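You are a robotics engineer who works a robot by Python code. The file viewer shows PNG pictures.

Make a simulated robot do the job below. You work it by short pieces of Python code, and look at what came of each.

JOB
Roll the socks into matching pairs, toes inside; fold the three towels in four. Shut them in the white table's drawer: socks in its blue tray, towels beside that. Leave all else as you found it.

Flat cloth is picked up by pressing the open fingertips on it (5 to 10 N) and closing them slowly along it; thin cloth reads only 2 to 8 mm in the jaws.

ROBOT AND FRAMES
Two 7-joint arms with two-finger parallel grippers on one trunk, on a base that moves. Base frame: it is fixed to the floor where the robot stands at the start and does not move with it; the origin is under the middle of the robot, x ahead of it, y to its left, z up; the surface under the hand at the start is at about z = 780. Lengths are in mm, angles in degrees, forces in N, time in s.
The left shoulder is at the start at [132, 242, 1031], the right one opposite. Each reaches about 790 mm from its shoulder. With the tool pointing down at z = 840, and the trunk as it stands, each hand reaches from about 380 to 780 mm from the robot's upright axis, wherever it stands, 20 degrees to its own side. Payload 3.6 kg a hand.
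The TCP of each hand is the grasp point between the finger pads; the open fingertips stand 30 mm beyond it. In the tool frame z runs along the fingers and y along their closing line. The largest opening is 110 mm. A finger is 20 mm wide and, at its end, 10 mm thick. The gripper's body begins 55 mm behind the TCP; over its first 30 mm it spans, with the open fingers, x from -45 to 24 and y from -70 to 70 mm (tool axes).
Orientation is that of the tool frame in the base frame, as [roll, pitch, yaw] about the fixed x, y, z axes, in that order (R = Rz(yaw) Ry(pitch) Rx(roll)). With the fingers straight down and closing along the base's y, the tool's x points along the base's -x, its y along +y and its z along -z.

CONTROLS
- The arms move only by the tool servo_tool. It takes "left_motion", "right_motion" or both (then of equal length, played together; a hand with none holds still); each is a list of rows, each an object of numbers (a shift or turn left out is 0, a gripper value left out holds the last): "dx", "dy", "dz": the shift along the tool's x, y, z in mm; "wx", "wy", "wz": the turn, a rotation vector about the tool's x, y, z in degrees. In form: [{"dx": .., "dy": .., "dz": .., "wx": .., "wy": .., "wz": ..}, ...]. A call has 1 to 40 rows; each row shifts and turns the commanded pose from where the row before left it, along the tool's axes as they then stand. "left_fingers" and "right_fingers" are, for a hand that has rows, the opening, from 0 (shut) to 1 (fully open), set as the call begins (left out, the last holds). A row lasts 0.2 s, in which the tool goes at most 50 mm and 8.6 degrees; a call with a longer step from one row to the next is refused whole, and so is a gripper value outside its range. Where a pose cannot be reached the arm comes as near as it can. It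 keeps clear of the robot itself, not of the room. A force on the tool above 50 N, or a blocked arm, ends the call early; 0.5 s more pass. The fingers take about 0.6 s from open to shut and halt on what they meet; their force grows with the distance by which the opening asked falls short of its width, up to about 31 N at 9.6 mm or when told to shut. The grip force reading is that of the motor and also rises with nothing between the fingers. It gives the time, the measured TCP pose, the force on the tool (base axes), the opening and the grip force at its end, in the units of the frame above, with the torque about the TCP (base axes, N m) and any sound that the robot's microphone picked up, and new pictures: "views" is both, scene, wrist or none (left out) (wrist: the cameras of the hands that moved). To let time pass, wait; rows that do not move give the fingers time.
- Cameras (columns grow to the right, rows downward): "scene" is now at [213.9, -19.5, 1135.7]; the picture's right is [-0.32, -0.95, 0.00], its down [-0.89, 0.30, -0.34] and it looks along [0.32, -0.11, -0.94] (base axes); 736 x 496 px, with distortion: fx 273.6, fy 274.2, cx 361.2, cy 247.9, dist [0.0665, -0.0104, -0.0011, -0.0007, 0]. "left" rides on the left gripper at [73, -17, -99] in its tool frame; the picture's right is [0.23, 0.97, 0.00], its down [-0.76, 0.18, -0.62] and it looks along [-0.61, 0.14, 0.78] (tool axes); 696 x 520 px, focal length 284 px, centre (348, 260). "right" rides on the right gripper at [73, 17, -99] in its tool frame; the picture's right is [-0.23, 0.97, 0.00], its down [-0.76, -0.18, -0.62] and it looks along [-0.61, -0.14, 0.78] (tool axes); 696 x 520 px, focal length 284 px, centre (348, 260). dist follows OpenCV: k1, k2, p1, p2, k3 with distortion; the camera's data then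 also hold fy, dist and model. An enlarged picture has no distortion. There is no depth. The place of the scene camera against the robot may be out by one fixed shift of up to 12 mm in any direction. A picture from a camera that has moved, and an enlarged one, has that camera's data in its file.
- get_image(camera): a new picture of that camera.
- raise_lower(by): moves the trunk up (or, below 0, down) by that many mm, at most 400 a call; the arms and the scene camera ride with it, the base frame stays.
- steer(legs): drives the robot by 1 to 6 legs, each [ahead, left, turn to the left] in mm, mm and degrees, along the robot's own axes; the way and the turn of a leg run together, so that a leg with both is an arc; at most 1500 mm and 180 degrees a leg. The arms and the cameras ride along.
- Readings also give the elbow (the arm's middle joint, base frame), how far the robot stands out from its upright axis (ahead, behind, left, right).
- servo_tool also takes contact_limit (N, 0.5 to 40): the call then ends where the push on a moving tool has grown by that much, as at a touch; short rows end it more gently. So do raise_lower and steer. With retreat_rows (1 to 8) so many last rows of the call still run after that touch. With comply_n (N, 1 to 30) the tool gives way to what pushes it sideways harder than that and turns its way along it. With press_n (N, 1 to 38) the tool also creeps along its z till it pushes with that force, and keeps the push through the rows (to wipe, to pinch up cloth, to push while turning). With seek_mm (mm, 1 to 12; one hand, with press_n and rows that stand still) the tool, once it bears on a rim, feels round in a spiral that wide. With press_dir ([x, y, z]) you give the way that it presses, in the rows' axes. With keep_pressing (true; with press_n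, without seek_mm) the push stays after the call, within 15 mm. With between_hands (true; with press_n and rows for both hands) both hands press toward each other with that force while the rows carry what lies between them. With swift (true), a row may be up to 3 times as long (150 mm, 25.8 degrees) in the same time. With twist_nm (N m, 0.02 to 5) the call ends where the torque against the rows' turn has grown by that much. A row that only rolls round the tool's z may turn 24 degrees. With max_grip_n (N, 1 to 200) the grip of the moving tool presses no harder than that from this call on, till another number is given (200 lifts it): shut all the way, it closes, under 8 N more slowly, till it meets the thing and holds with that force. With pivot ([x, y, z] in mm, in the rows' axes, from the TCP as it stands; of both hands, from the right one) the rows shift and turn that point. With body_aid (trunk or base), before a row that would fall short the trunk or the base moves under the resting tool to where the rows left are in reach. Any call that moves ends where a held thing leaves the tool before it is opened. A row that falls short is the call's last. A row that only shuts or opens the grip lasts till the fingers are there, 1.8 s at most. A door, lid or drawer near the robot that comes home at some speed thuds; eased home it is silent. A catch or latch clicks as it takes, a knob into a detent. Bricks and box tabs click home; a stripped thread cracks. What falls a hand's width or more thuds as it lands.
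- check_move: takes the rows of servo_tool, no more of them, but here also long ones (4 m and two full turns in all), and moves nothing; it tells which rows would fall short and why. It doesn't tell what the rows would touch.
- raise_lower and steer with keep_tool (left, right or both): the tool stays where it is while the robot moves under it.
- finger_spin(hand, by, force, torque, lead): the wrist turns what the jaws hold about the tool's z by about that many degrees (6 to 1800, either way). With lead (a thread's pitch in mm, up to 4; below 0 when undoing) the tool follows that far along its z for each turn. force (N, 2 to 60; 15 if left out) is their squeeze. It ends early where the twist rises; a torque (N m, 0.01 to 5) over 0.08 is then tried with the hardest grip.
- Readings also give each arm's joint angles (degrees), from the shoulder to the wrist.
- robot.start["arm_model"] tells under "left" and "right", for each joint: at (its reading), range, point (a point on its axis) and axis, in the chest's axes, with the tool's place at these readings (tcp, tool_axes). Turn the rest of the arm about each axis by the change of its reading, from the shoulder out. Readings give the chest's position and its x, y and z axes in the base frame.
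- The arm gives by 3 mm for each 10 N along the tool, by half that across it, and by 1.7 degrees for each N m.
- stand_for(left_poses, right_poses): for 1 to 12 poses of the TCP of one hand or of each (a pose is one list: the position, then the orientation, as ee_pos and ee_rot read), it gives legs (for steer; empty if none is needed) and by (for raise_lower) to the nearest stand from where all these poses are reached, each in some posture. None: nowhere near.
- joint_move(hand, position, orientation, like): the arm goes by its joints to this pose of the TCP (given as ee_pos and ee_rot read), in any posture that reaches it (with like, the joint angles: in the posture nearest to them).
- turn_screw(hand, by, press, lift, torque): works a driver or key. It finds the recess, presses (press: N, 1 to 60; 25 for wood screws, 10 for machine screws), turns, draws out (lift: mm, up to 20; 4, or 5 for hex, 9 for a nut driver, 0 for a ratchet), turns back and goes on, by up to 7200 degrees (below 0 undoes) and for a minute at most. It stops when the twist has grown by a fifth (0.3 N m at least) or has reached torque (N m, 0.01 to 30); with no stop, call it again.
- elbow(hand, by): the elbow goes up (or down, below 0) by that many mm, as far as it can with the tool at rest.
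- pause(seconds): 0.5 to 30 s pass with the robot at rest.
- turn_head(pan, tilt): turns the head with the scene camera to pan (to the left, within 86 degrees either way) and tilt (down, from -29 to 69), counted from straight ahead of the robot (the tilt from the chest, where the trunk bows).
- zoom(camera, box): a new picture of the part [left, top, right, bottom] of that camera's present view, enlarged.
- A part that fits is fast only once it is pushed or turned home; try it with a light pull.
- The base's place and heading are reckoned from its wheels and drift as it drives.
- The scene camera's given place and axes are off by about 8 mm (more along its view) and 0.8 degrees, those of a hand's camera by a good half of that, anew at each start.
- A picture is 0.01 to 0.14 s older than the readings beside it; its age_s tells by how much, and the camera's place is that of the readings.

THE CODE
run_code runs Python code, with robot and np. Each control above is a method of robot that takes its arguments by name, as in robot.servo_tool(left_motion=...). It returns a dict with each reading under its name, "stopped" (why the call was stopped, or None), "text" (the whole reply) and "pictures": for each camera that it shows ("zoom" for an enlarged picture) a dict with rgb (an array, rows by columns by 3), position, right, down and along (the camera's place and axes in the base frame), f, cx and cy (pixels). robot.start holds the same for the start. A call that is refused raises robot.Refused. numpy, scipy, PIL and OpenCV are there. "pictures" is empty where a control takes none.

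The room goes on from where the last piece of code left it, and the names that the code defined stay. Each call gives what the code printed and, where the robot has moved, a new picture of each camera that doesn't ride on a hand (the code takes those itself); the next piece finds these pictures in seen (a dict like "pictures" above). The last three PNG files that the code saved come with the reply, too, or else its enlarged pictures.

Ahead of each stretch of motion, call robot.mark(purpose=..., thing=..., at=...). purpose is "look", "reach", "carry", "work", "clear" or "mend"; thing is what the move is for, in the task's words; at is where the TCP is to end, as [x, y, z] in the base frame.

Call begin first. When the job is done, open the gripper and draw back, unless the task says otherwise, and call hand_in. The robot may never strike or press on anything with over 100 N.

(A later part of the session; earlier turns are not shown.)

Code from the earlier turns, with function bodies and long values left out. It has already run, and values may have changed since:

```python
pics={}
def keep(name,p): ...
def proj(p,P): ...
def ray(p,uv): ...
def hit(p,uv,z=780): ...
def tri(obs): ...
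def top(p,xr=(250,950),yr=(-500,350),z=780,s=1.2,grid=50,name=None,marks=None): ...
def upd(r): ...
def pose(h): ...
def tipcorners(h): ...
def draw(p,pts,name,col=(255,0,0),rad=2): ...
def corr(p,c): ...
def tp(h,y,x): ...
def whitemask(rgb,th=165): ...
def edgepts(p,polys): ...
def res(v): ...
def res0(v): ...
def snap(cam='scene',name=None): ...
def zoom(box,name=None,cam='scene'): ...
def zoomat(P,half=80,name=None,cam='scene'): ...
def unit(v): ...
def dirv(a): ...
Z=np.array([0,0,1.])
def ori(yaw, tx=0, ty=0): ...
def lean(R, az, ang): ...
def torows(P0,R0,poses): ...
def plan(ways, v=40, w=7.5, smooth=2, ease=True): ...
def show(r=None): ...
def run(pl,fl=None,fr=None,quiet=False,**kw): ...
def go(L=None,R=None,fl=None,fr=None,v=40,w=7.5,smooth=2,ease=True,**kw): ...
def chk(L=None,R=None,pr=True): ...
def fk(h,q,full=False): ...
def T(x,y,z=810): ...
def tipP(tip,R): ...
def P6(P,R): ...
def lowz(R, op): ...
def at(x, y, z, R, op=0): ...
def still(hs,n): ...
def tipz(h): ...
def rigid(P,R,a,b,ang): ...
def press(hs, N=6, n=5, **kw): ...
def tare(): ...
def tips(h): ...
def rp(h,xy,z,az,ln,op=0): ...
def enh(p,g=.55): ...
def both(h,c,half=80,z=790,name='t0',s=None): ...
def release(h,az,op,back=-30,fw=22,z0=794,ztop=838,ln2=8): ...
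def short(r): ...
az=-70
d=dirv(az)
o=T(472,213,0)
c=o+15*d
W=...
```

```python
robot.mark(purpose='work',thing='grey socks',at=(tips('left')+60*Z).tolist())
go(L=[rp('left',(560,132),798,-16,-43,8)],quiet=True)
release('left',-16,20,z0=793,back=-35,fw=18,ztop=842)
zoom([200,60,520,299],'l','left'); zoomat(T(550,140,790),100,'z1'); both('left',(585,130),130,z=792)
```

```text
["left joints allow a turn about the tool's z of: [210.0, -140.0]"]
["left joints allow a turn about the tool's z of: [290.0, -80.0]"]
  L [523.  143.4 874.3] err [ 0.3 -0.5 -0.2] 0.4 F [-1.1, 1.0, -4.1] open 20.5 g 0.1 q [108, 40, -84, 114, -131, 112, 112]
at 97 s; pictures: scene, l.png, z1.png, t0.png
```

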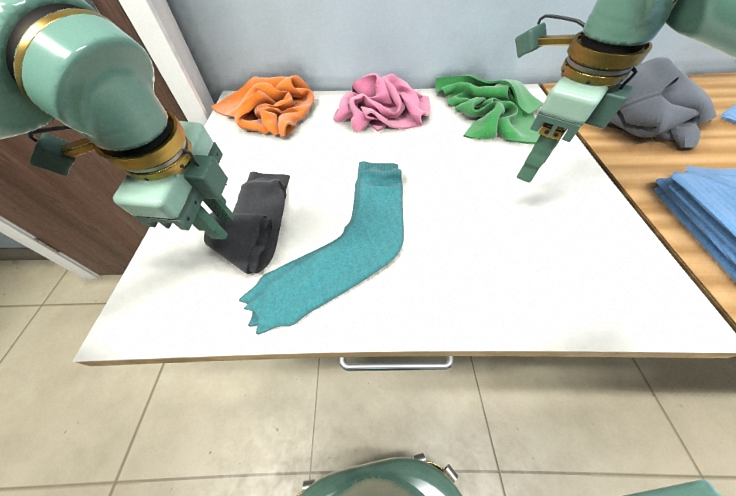

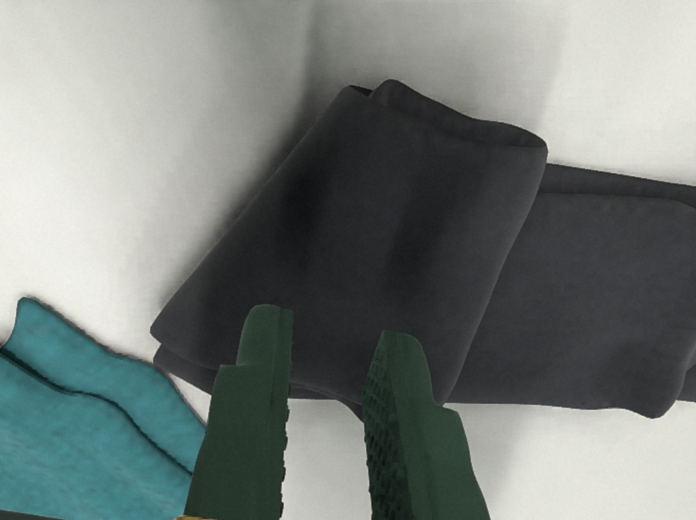

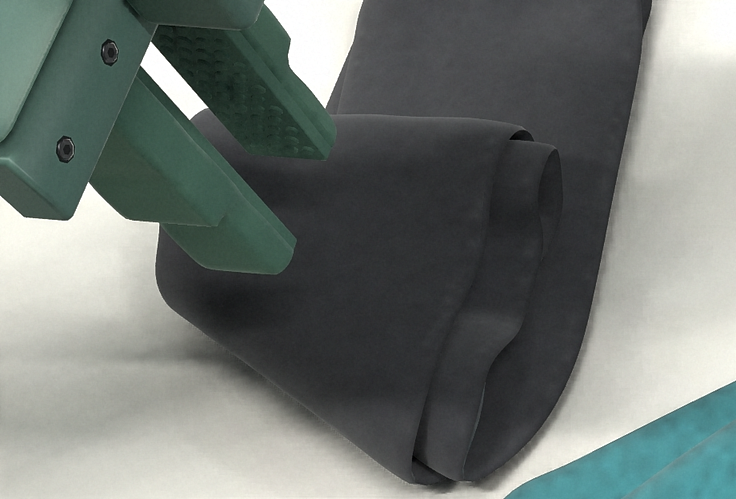

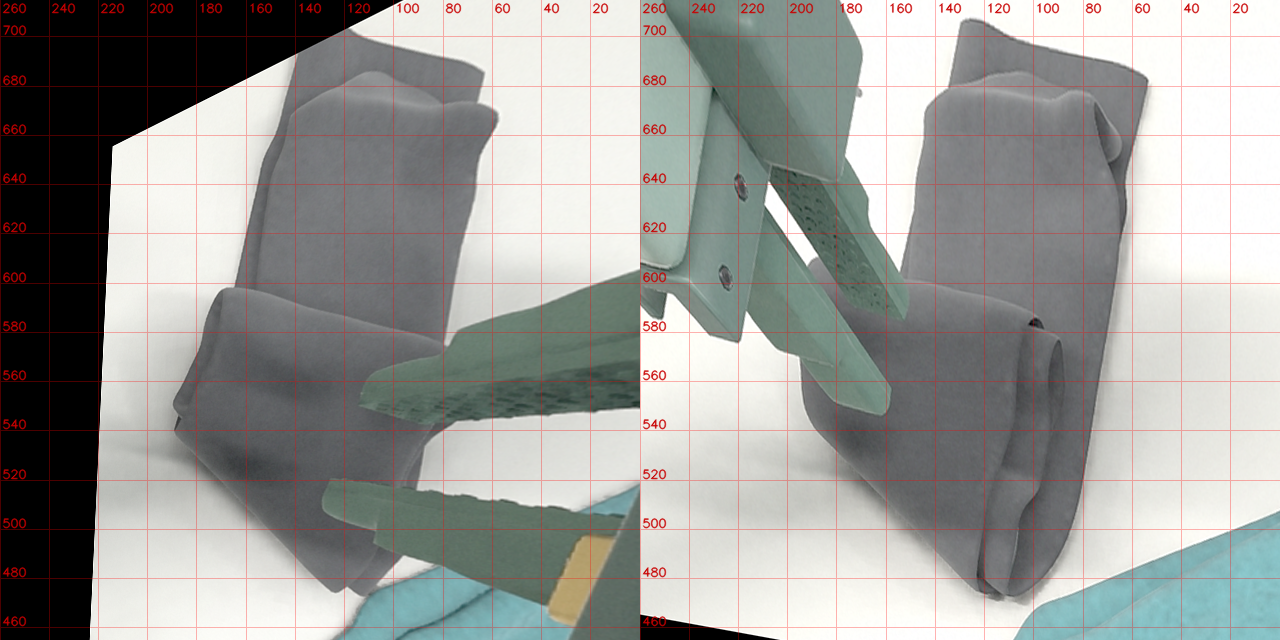

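```python
tare(); az=-13; d=dirv(az); c=T(520,143,0)
W=[rp('left',c,820,az,7,68),rp('left',c,787,az,7,68)]
robot.mark(purpose='work',thing='grey socks',at=W[-1][0].tolist())
go(L=W,fl=68,v=[25,14],quiet=True)
press(['left'],6,n=4,quiet=True)
press(['left'],6,n=2,fl=0,max_grip_n=7); zoomat(T(530,140,790),90,'z0'); zoom([170,40,550,324],'l','left')
```

```text
["left joints allow a turn about the tool's z of: [300.0, -70.0]"]
["left joints allow a turn about the tool's z of: [300.0, -70.0]"]
["left joints allow a turn about the tool's z of: [300.0, -70.0]"]
  L [515.9 142.7 824.8] err [ 0.  -0.5  2.2] 0.2 F [-0.7, 1.3, 2.8] open 16.2 g 4.3 q [102, 40, -85, 115, -135, 108, 117]
at 104 s; pictures: scene, z0.png, l.png
```

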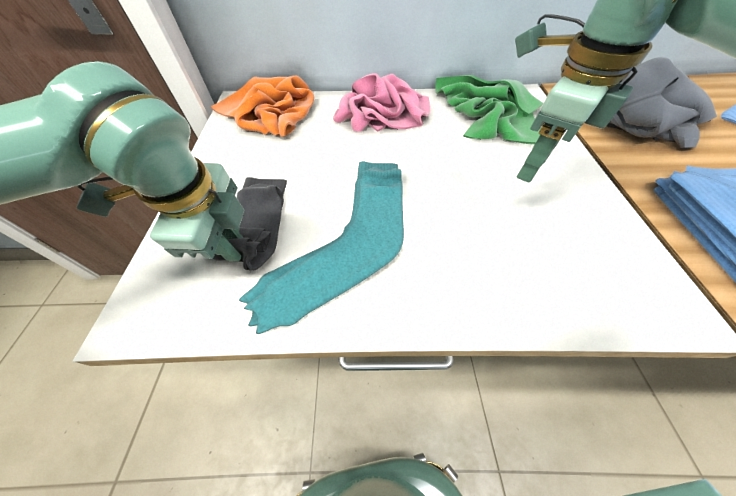

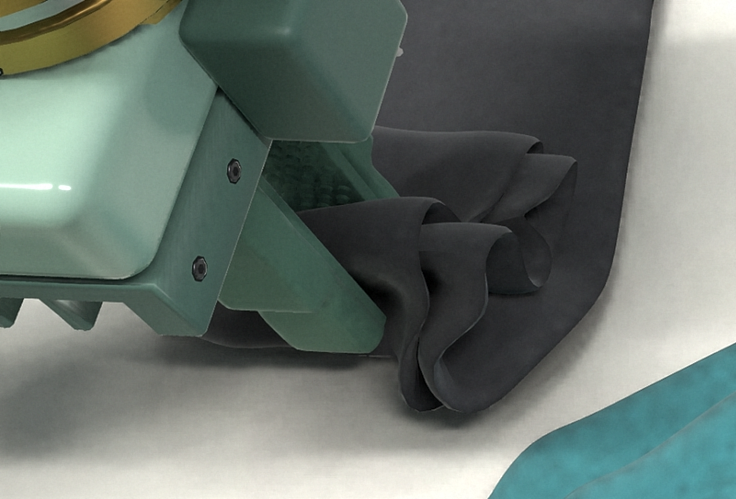

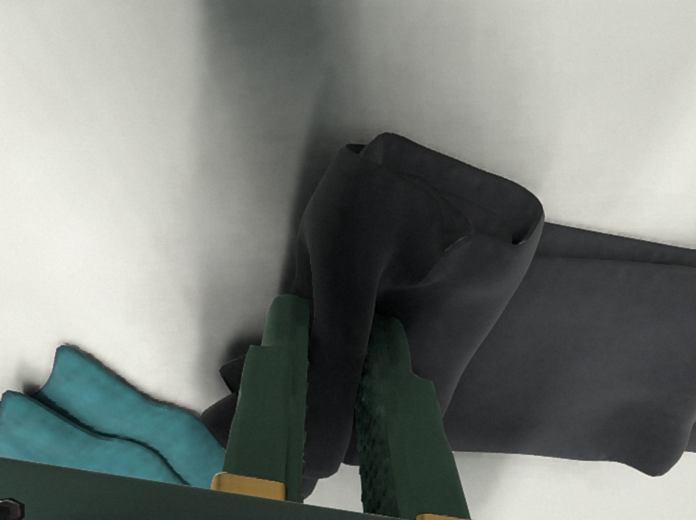

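```python
o=T(520,143,0)
W=[rp('left',o-22*d,812,az,6,12),rp('left',o-18*d,828,az,-12,12),rp('left',o+15*d,822,az,-33,12),rp('left',o+38*d,801,az,-44,12)]
robot.mark(purpose='work',thing='grey socks',at=W[-1][0].tolist())
go(L=W,v=14,w=7,max_grip_n=20)
zoom([170,40,550,324],'l','left'); zoomat(T(550,140,790),90,'z1')
```

```text
["left joints allow a turn about the tool's z of: [210.0, -140.0]"]
  L [577.3 130.5 831.2] err [-0.   0.7 -2.5] 0.5 F [-2.9, 1.8, -3.7] open 6.9 g 20.6 q [112, -2, -130, 31, -112, 159, 35]
at 108 s; pictures: scene, l.png, z1.png
```

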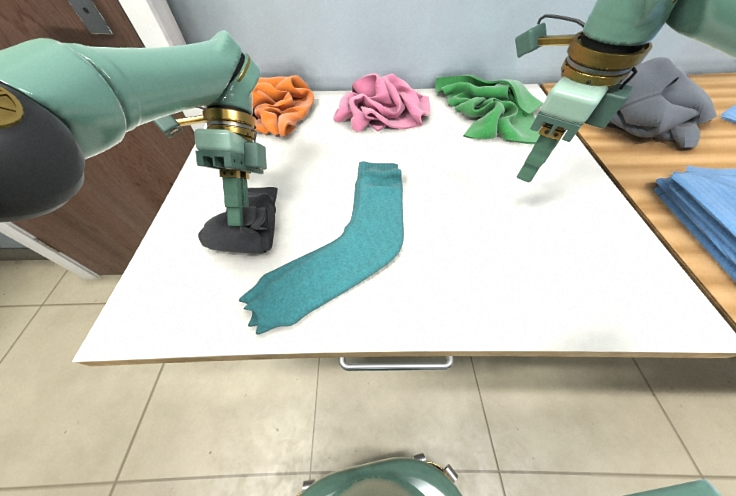

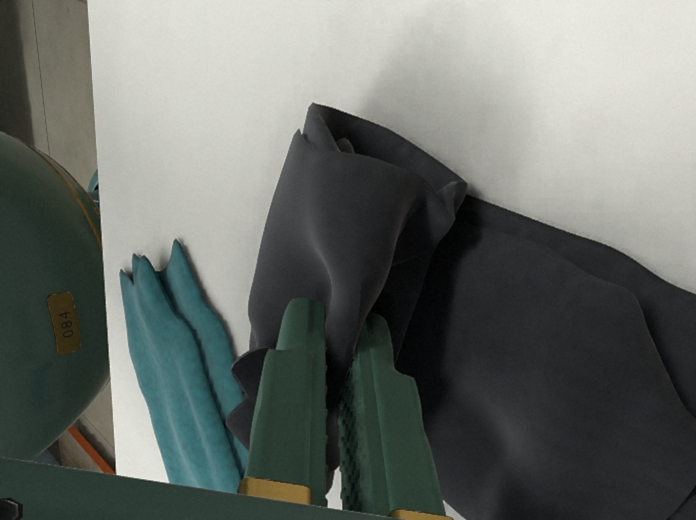

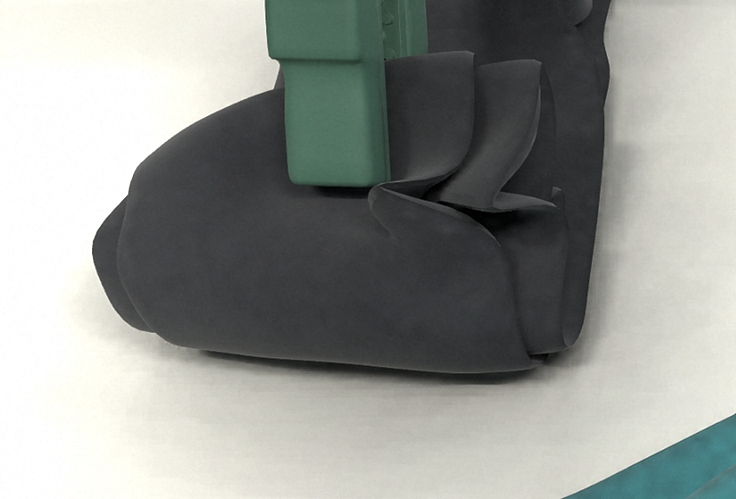

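```python
robot.mark(purpose='work',thing='grey socks',at=(tips('left')+60*Z).tolist())
go(L=[rp('left',(558,127),799,-15,-44,8)],quiet=True)
release('left',-15,24,z0=794,back=-35,fw=18,ztop=848)
zoom([170,40,550,324],'l','left'); zoomat(T(560,130,790),100,'z1'); both('left',(575,130),110,z=795)
```

```text
["left joints allow a turn about the tool's z of: [200.0, -140.0]"]
["left joints allow a turn about the tool's z of: [290.0, -80.0]"]
  L [520.7 137.1 881. ] err [ 0.9 -1.1  0.2] 0.2 F [-0.9, 0.9, -3.8] open 23.8 g 0.0 q [124, 38, -101, 114, -115, 96, 121]
at 111 s; pictures: scene, l.png, z1.png, t0.png
```

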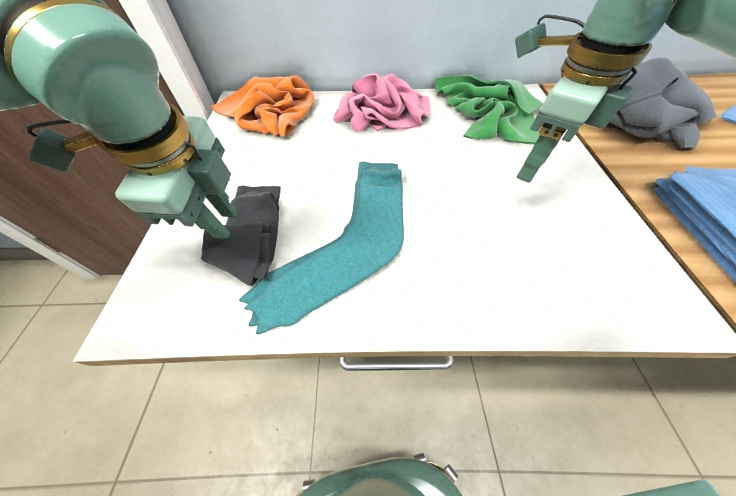

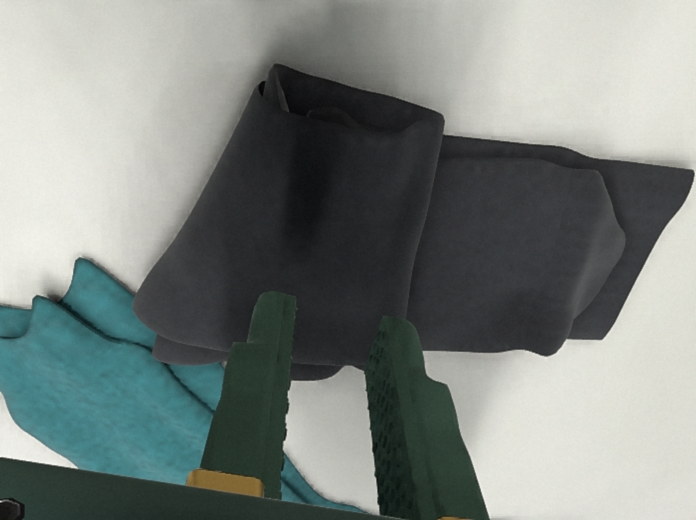

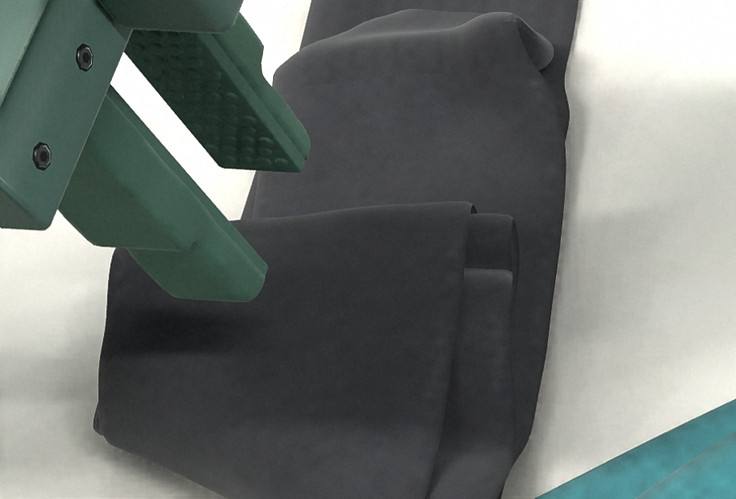

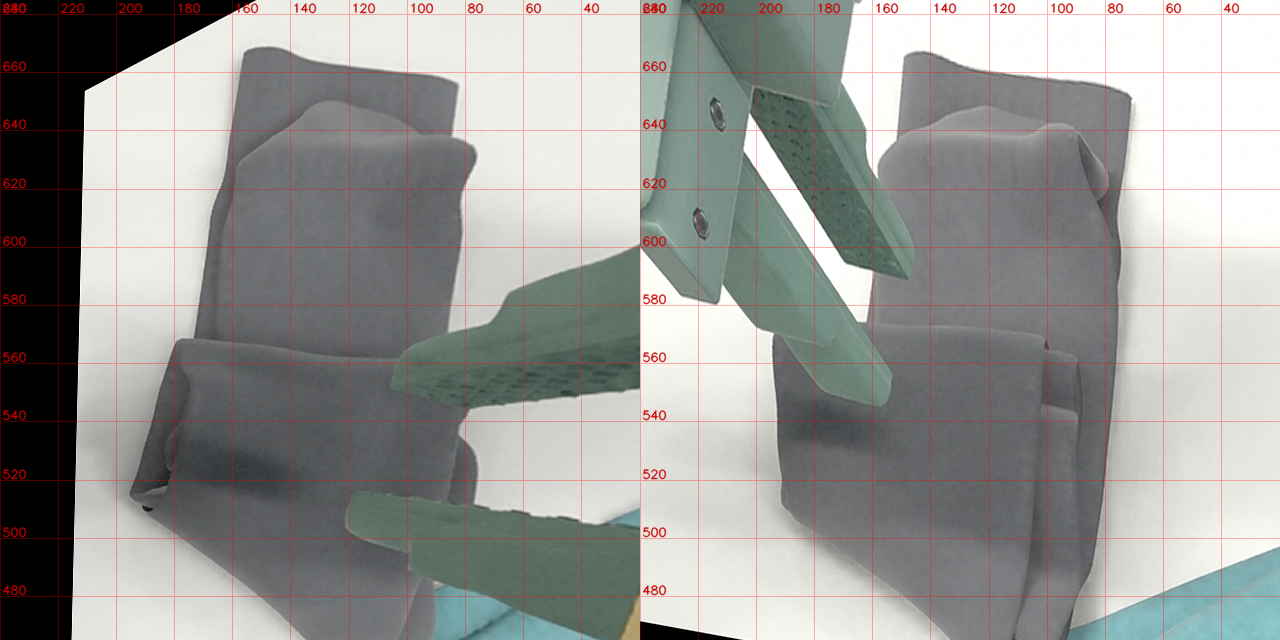

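```python
both('left',(530,140),110,z=789)
```

```text
at 111 s; pictures: t0.png
```

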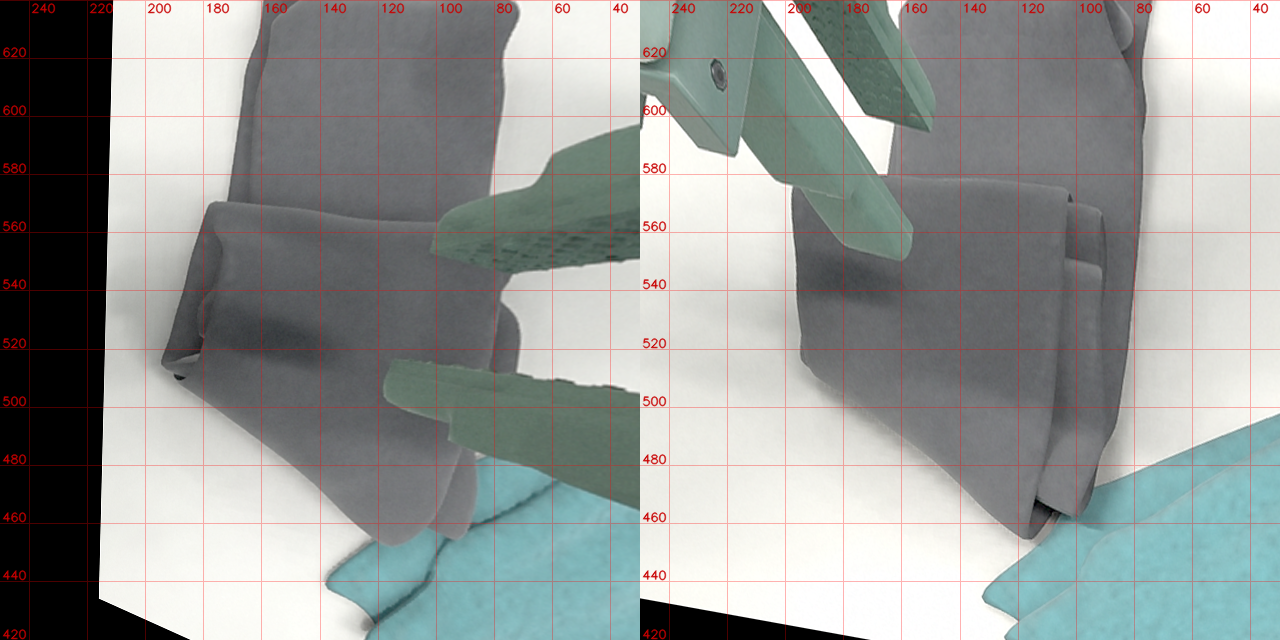

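```python
tare(); az=-8; d=dirv(az); c=T(492,142,0)
W=[rp('left',c,822,az,6,62),rp('left',c,787,az,6,62)]
robot.mark(purpose='mend',thing='grey socks',at=W[-1][0].tolist())
go(L=W,fl=62,v=[25,14],quiet=True)
press(['left'],6,n=4,quiet=True)
press(['left'],6,n=2,fl=0,max_grip_n=7); zoomat(T(510,140,790),90,'z0')
o=T(448,182,0); lat=dirv(az+90)
W=[rp('left',c+[-6,14,0],800,az,8,12),rp('left',o,803,az,8,12),rp('left',o+12*d,822,az,-6,12),rp('left',o+45*d-3*lat,836,az,-24,12),rp('left',o+84*d-6*lat,822,az,-39,12),rp('left',o+104*d-8*lat,799,az,-45,12)]
r=chk(L=W)
if 'every row' in r['text']:
    robot.mark(purpose='work',thing='grey socks',at=W[-1][0].tolist())
    go(L=W,v=14,w=7,max_grip_n=20)
zoom([170,40,550,324],'l','left'); zoomat(T(540,160,790),90,'z1')
```

```text
["left joints allow a turn about the tool's z of: [310.0, -70.0]"]
["left joints allow a turn about the tool's z of: [310.0, -70.0]"]
["left joints allow a turn about the tool's z of: [310.0, -70.0]"]
  L [488.9 141.9 823.1] err [ 0.9 -0.4  1. ] 0.2 F [-0.5, 0.7, 3.0] open 13.1 g 5.2 q [118, 39, -104, 120, -121, 92, 135]
every row is in reach
["left joints allow a turn about the tool's z of: [220.0, -130.0]"]
  L [570.1 157.5 829.2] err [-0.8  0.8 -2.3] 0.3 F [-2.1, 2.0, -3.8] open 9.0 g 15.9 q [115, 4, -133, 40, -98, 148, 49]
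at 123 s; pictures: scene, z0.png, l.png, z1.png
```

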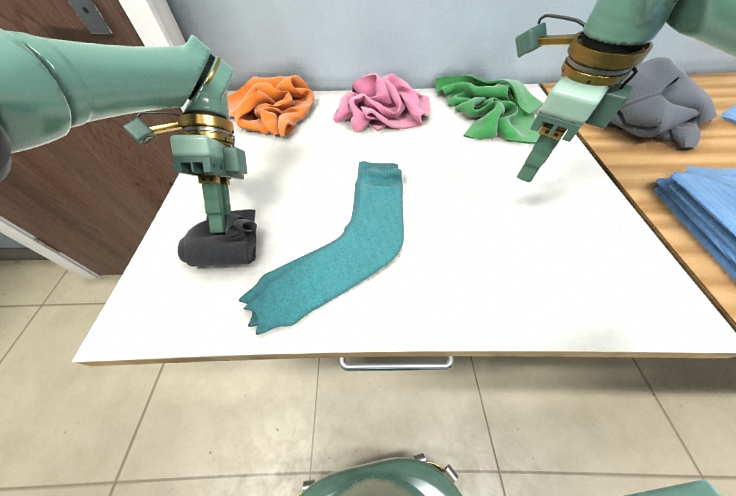

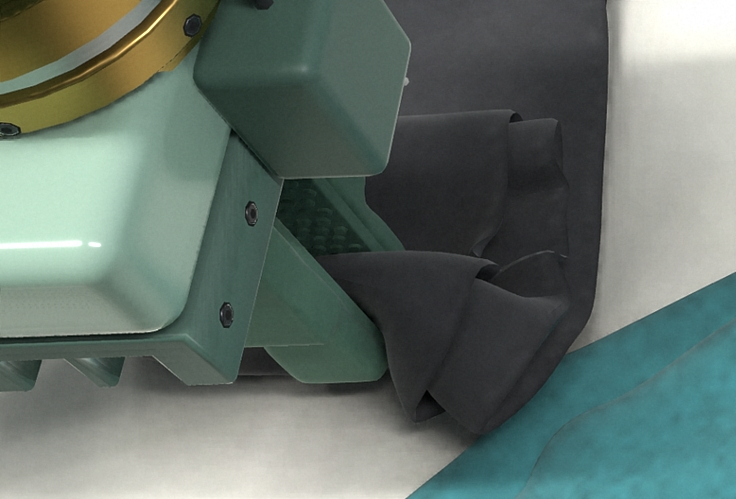

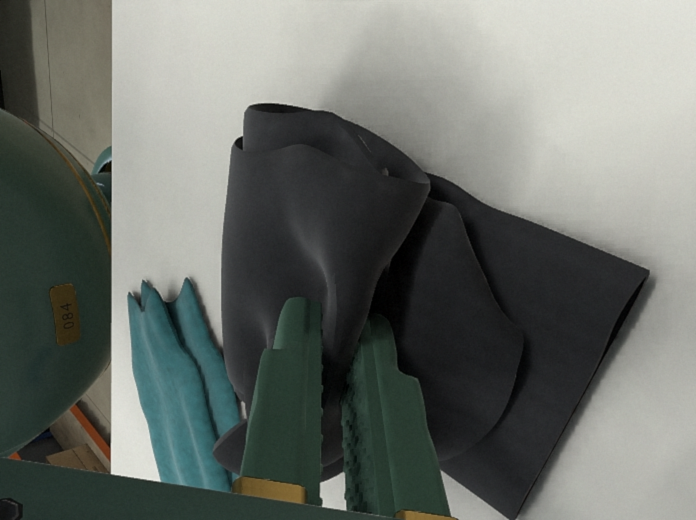

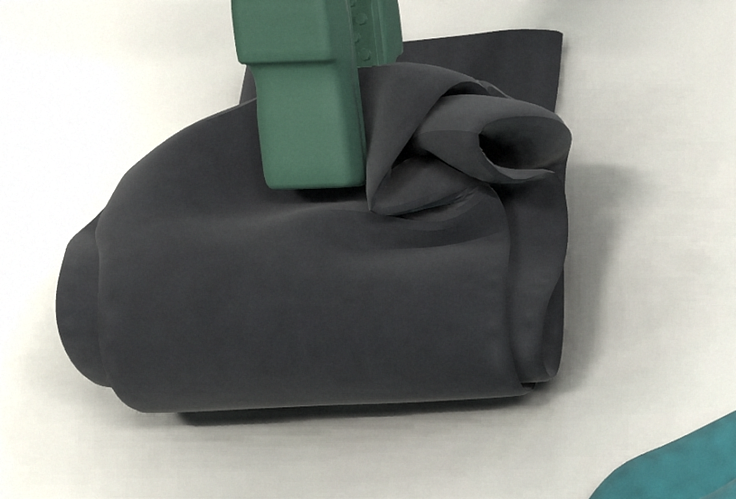

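```python
robot.mark(purpose='work',thing='grey socks',at=(tips('left')+60*Z).tolist())
go(L=[rp('left',o+114*d-10*lat,796,az,-45,9)],quiet=True)
release('left',az,22,z0=792,back=-35,fw=16,ztop=852)
zoom([170,40,550,324],'l','left'); zoomat(T(550,160,790),100,'z1'); both('left',(550,165),100,z=795)
```

```text
["left joints allow a turn about the tool's z of: [210.0, -140.0]"]
["left joints allow a turn about the tool's z of: [300.0, -80.0]"]
  L [520.7 162.5 885.1] err [0.2 1.1 0.5] 0.4 F [-0.8, 1.2, -3.9] open 21.9 g 0.2 q [122, 42, -99, 115, -118, 99, 124]
at 126 s; pictures: scene, l.png, z1.png, t0.png
```

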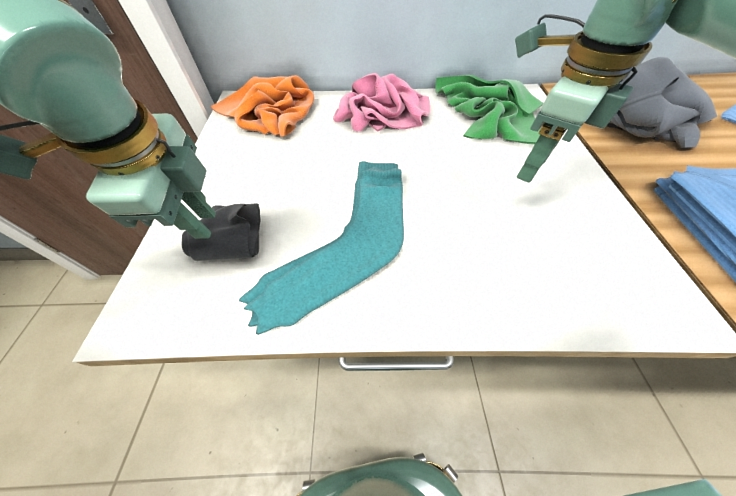

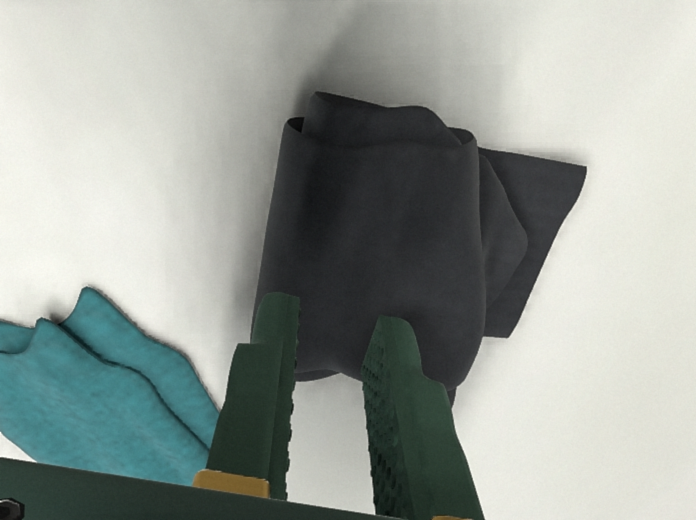

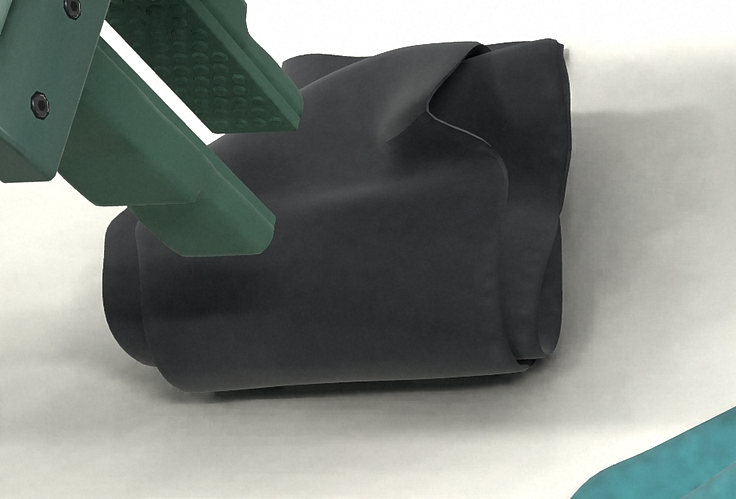

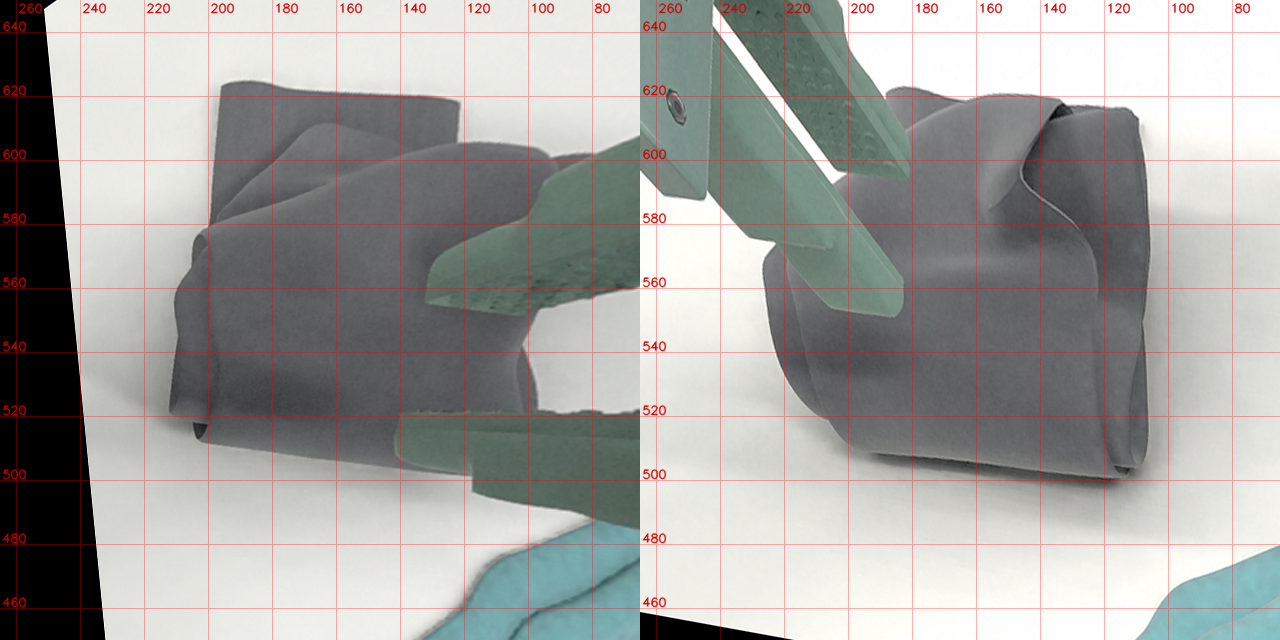

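```python
tare(); az=-7.5; d=dirv(az); lat=dirv(az+90); c=T(506,157,0)+17*d
W0=[rp('left',c,826,az,9,46),rp('left',c,787,az,9,46)]
o=T(425,238,0)
W=[rp('left',c+[-8,8,0],797,az,9,14),rp('left',o,797,az,9,14),rp('left',o+12*d,814,az,-8,14),rp('left',o+42*d,825,az,-27,14),rp('left',o+74*d,815,az,-42,14),rp('left',o+94*d,796,az,-50,14)]
r=chk(L=W0+W)
if 'every row' in r['text']:
    robot.mark(purpose='work',thing='grey socks',at=W0[-1][0].tolist())
    go(L=W0,fl=46,v=[25,14],quiet=True)
    press(['left'],6,n=4,quiet=True)
    press(['left'],6,n=2,fl=0,max_grip_n=7); zoom([170,40,550,324],'z0','left')
    robot.mark(purpose='work',thing='grey socks',at=W[-1][0].tolist())
    go(L=W,v=[14,25,14,14,14,14],w=7,max_grip_n=20)
    zoom([170,40,550,324],'l','left'); zoomat(T(500,230,790),90,'z1')
```

```text
every row is in reach
["left joints allow a turn about the tool's z of: [310.0, -70.0]"]
["left joints allow a turn about the tool's z of: [310.0, -70.0]"]
["left joints allow a turn about the tool's z of: [310.0, -70.0]"]
  L [517.9 154.4 827.5] err [ 0.1 -0.6  2. ] 0.4 F [0.8, 0.9, 3.0] open 21.8 g 4.8 q [115, 41, -101, 117, -126, 94, 131]
["left joints allow a turn about the tool's z of: [220.0, -130.0]"]
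  L [539.9 223.3 826.8] err [-1.1  0.6 -1.5] 0.9 F [-3.7, 2.5, 1.7] open 10.7 g 15.8 q [117, 16, -132, 54, -100, 148, 50]
at 135 s; pictures: scene, z0.png, l.png, z1.png
```

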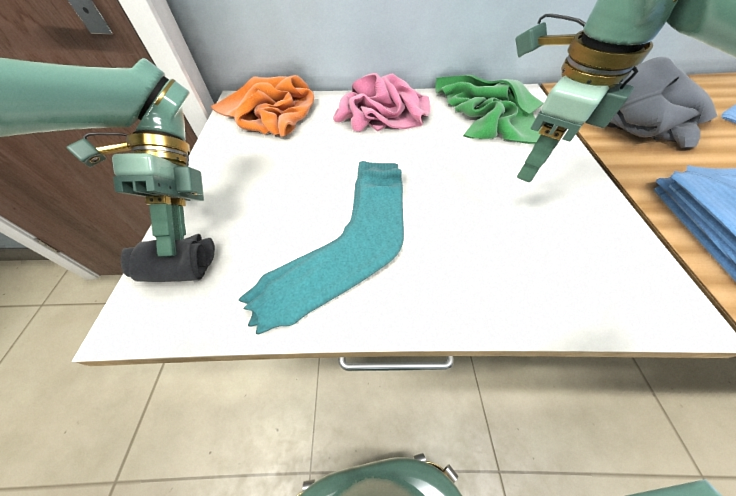

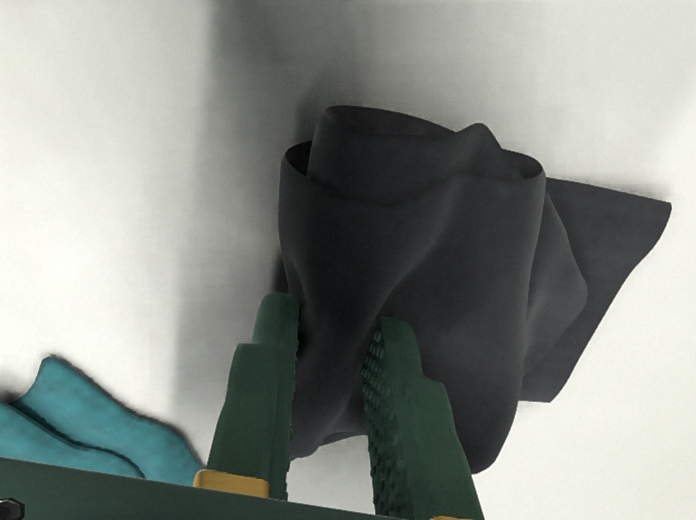

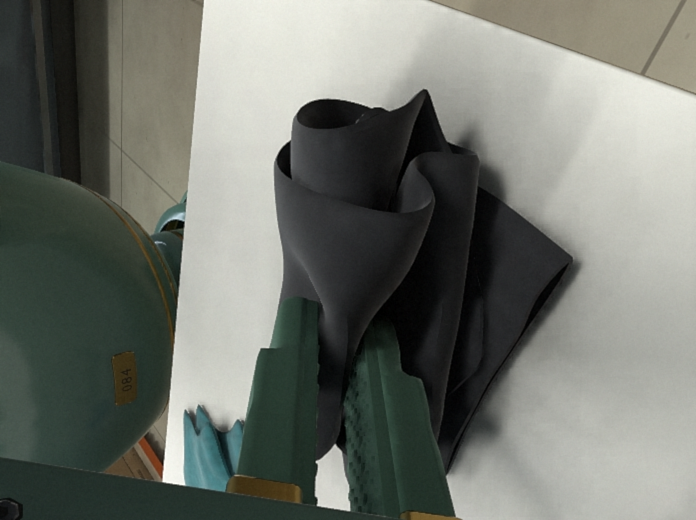

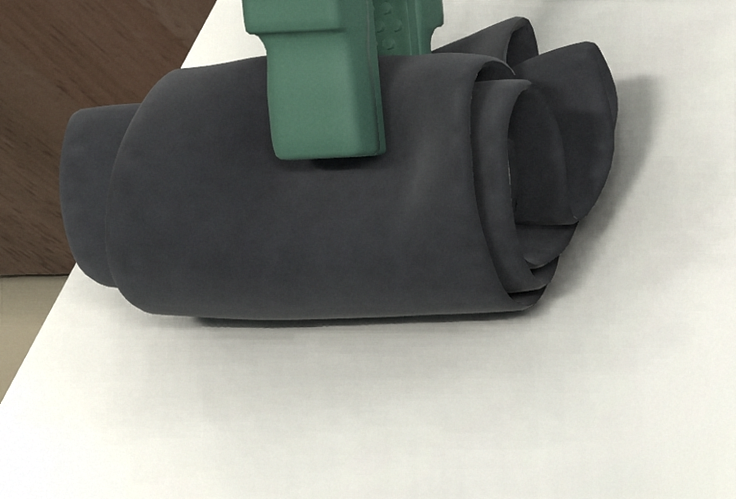

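```python
P,R=pose('left')
robot.mark(purpose='mend',thing='grey socks',at=(P+22*Z).tolist())
go(L=[(P+22*Z-4*d,R)],v=8)
zoom([170,40,550,324],'l','left'); zoomat(T(500,230,800),90,'z1')
```

```text
["left joints allow a turn about the tool's z of: [220.0, -130.0]"]
  L [536.5 224.8 846.7] err [ 0.6  1.  -2.1] 0.3 F [-2.1, 1.7, -5.1] open 10.9 g 16.9 q [120, 18, -132, 58, -100, 149, 50]
at 137 s; pictures: scene, l.png, z1.png
```

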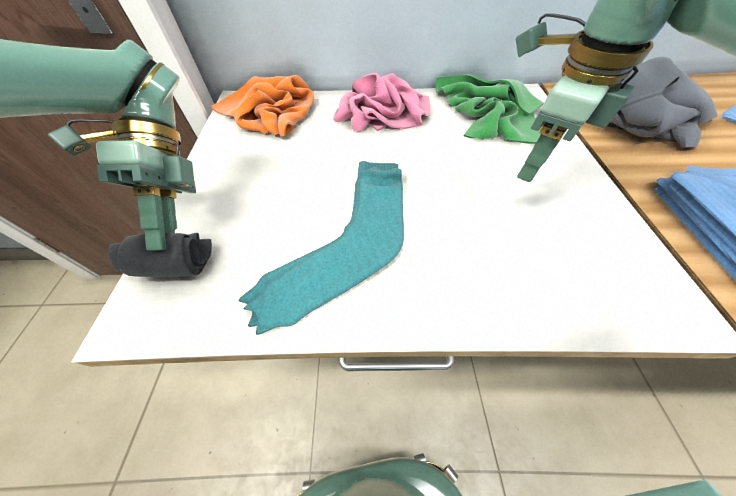

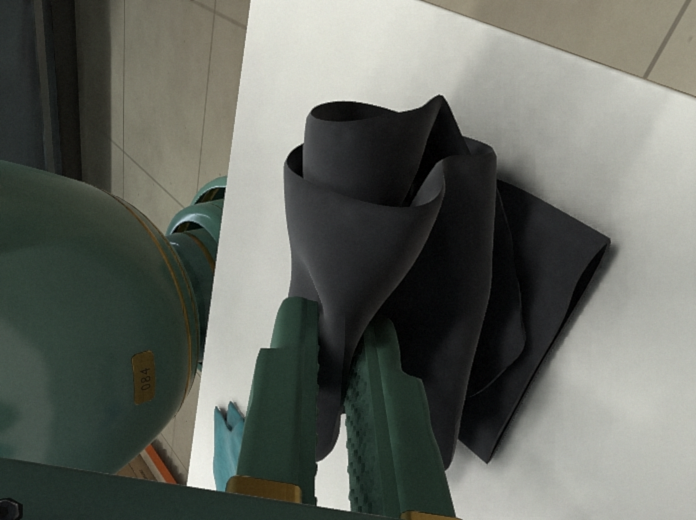

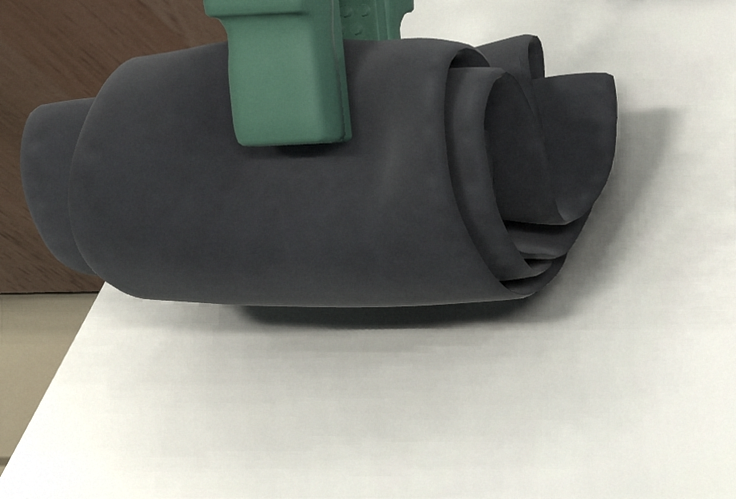

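```python
P,R=pose('left')
robot.mark(purpose='mend',thing='grey socks',at=(P+16*Z).tolist())
go(L=[(P+16*Z+8*d,R)],v=8)
zoom([170,40,550,324],'l','left'); zoomat(T(500,230,810),90,'z1')
```

```text
["left joints allow a turn about the tool's z of: [210.0, -130.0]"]
  L [544.4 223.6 862.4] err [-0.  -0.2 -0.3] 0.4 F [-2.1, 1.7, -4.6] open 10.9 g 16.4 q [122, 15, -136, 54, -101, 154, 43]
at 138 s; pictures: scene, l.png, z1.png
```

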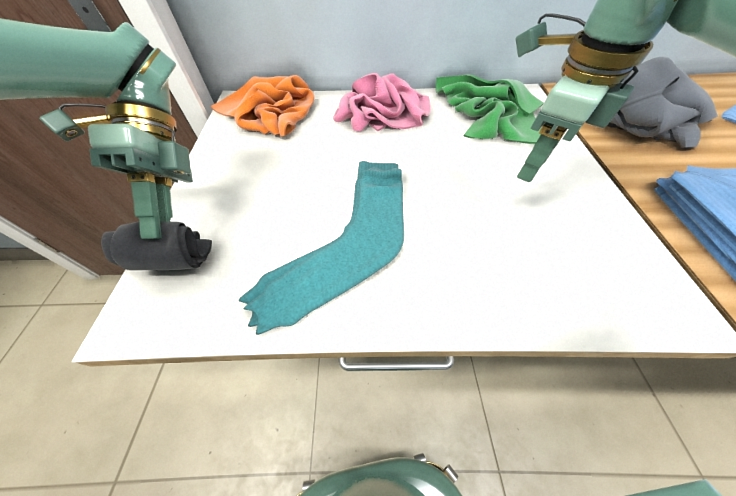

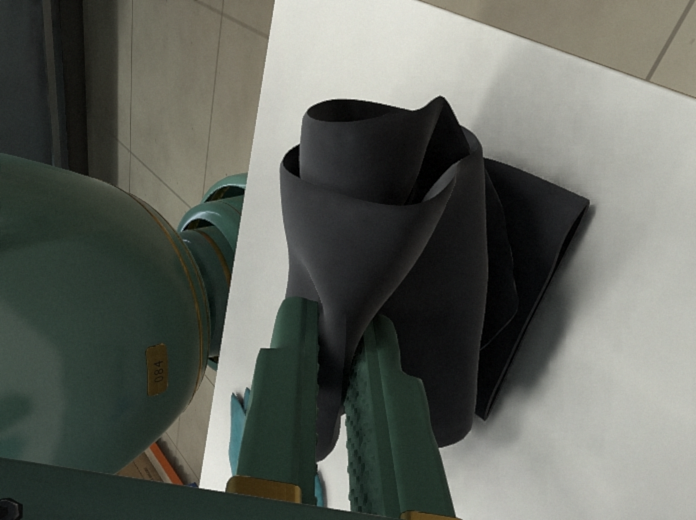

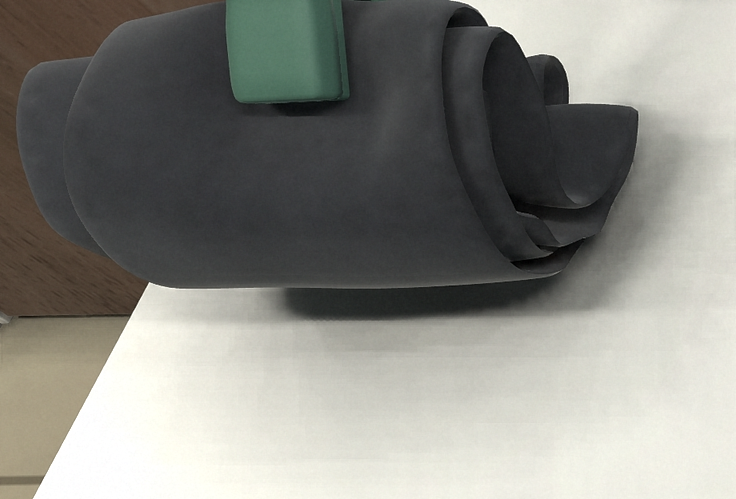

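```python
print(tips('left'))
for azz in(-7.5,-30,-50,15,35):
    for ln in(-58,-65):
        xy=T(490,215)
        r=chk(L=[rp('left',xy,828,azz,ln,11),rp('left',xy,803,azz,ln,11),rp('left',xy+25*dirv(azz),800,azz,ln,24)],pr=False); print(azz,ln,short(r)[:130])
zz=zoom([230,70,520,287],'l','left')
```

```text
[521.29975548 226.50030003 843.47998513]
-7.5 -58 every row is in reach
-7.5 -65 left hand would fall short: row 1, 2, 3 (row 1: joint 3, 6 at its end ; short by 9.0 mm and 5.0 degrees; no clear posture reaches 
-30 -58 every row is in reach
-30 -65 left hand would fall short: row 1, 2, 3 (row 1: joint 3, 6 at its end ; short by 8.0 mm and 7.0 degrees; no clear posture reaches 
-50 -58 every row is in reach
-50 -65 every row is in reach
15 -58 every row is in reach
15 -65 left hand would fall short: row 3 (row 3: joint 3, 6 at its end ; short by 11.0 mm and 0.0 degrees; the last pose is in reach with
35 -58 every row is in reach
35 -65 every row is in reach
at 138 s; pictures: scene, l.png
```

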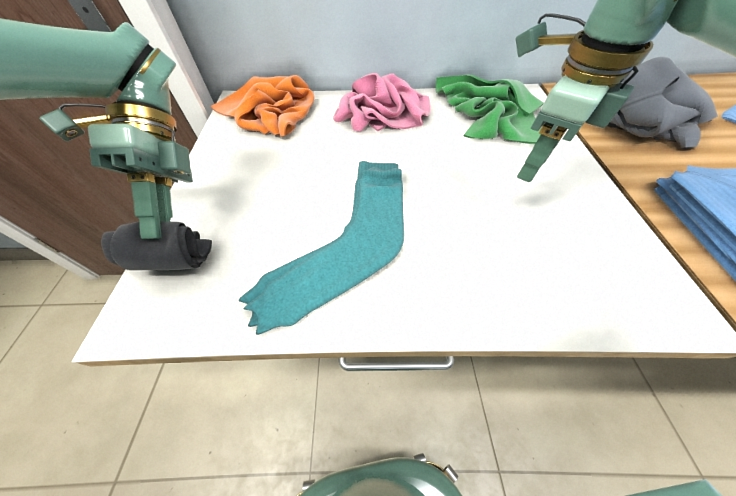

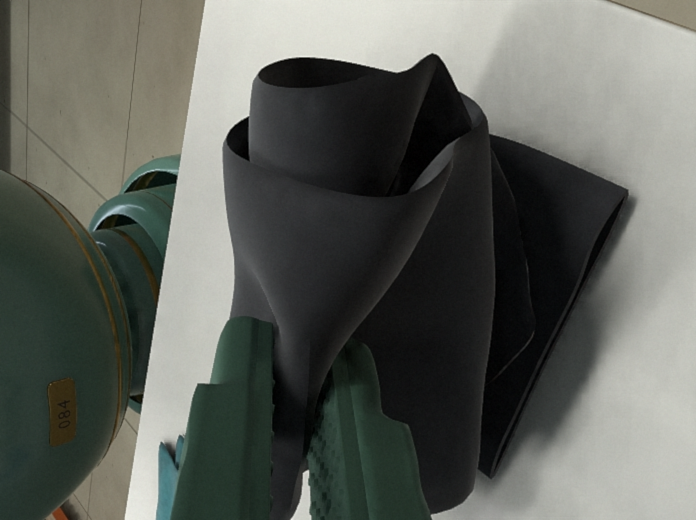

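```python
o=T(505,220,0)
W=[rp('left',o,830,az,-57,11),rp('left',o+6*d,812,az,-58,11)]
r=chk(L=W+[rp('left',o+14*d,800,az,-58,11),rp('left',o+32*d,802,az,-55,24)])
if 'every row' in r['text']:
    robot.mark(purpose='work',thing='grey socks',at=W[-1][0].tolist())
    go(L=W,v=9,w=5)
zoom([170,40,550,324],'l','left'); zoomat(T(490,225,810),90,'z1')
```

```text
left hand would fall short: row 3, 4 (row 3: joint 3, 6 at its end (1 is at the shoulder); short by 6.0 mm and 0.0 degrees; the last pose is in reach with the trunk moved by -100.0 mm; with body_aid the robot looks for a place from which the rows are in reach)
at 138 s; pictures: scene, l.png, z1.png
```

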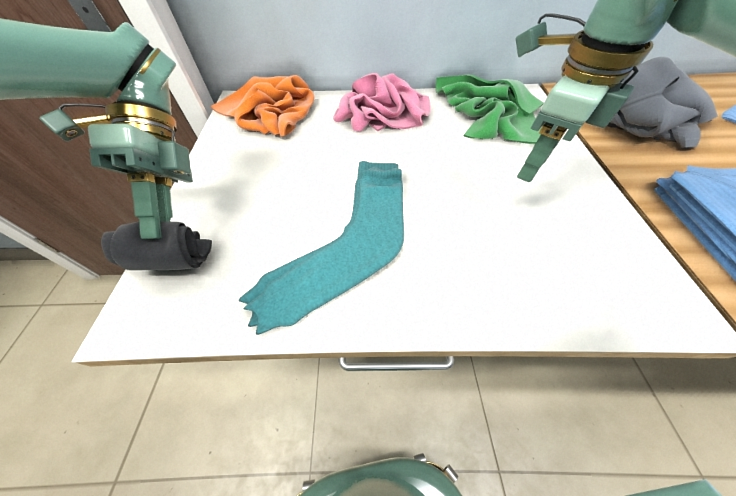

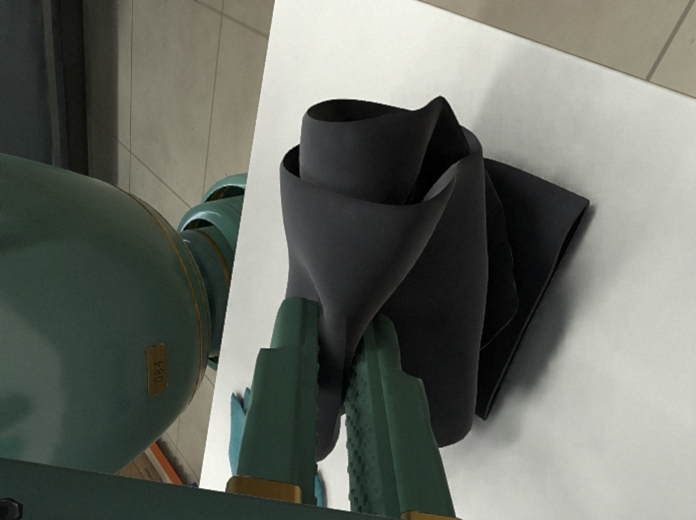

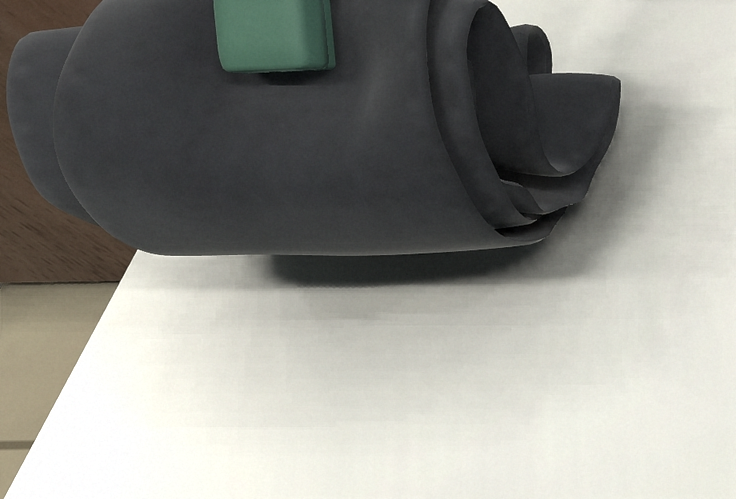

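```python
o=T(474,222,0)
W=[rp('left',o,831,az,-57,11),rp('left',o+10*d,812,az,-58,11)]
r=chk(L=W+[rp('left',o+18*d,800,az,-58,11),rp('left',o+40*d,802,az,-55,24)])
if 'every row' in r['text']:
    robot.mark(purpose='work',thing='grey socks',at=W[-1][0].tolist())
    go(L=W,v=[16,9],w=5,smooth=1)
zoom([170,40,550,324],'l','left'); zoomat(T(465,225,810),90,'z1')
```

```text
every row is in reach
["left joints allow a turn about the tool's z of: [220.0, -120.0]"]
  L [509.1 217.5 841.6] err [-0.   0.1  0.6] 0.4 F [-2.5, 1.6, -4.7] open 10.6 g 17.9 q [120, 17, -134, 62, -99, 152, 50]
at 140 s; pictures: scene, l.png, z1.png
```

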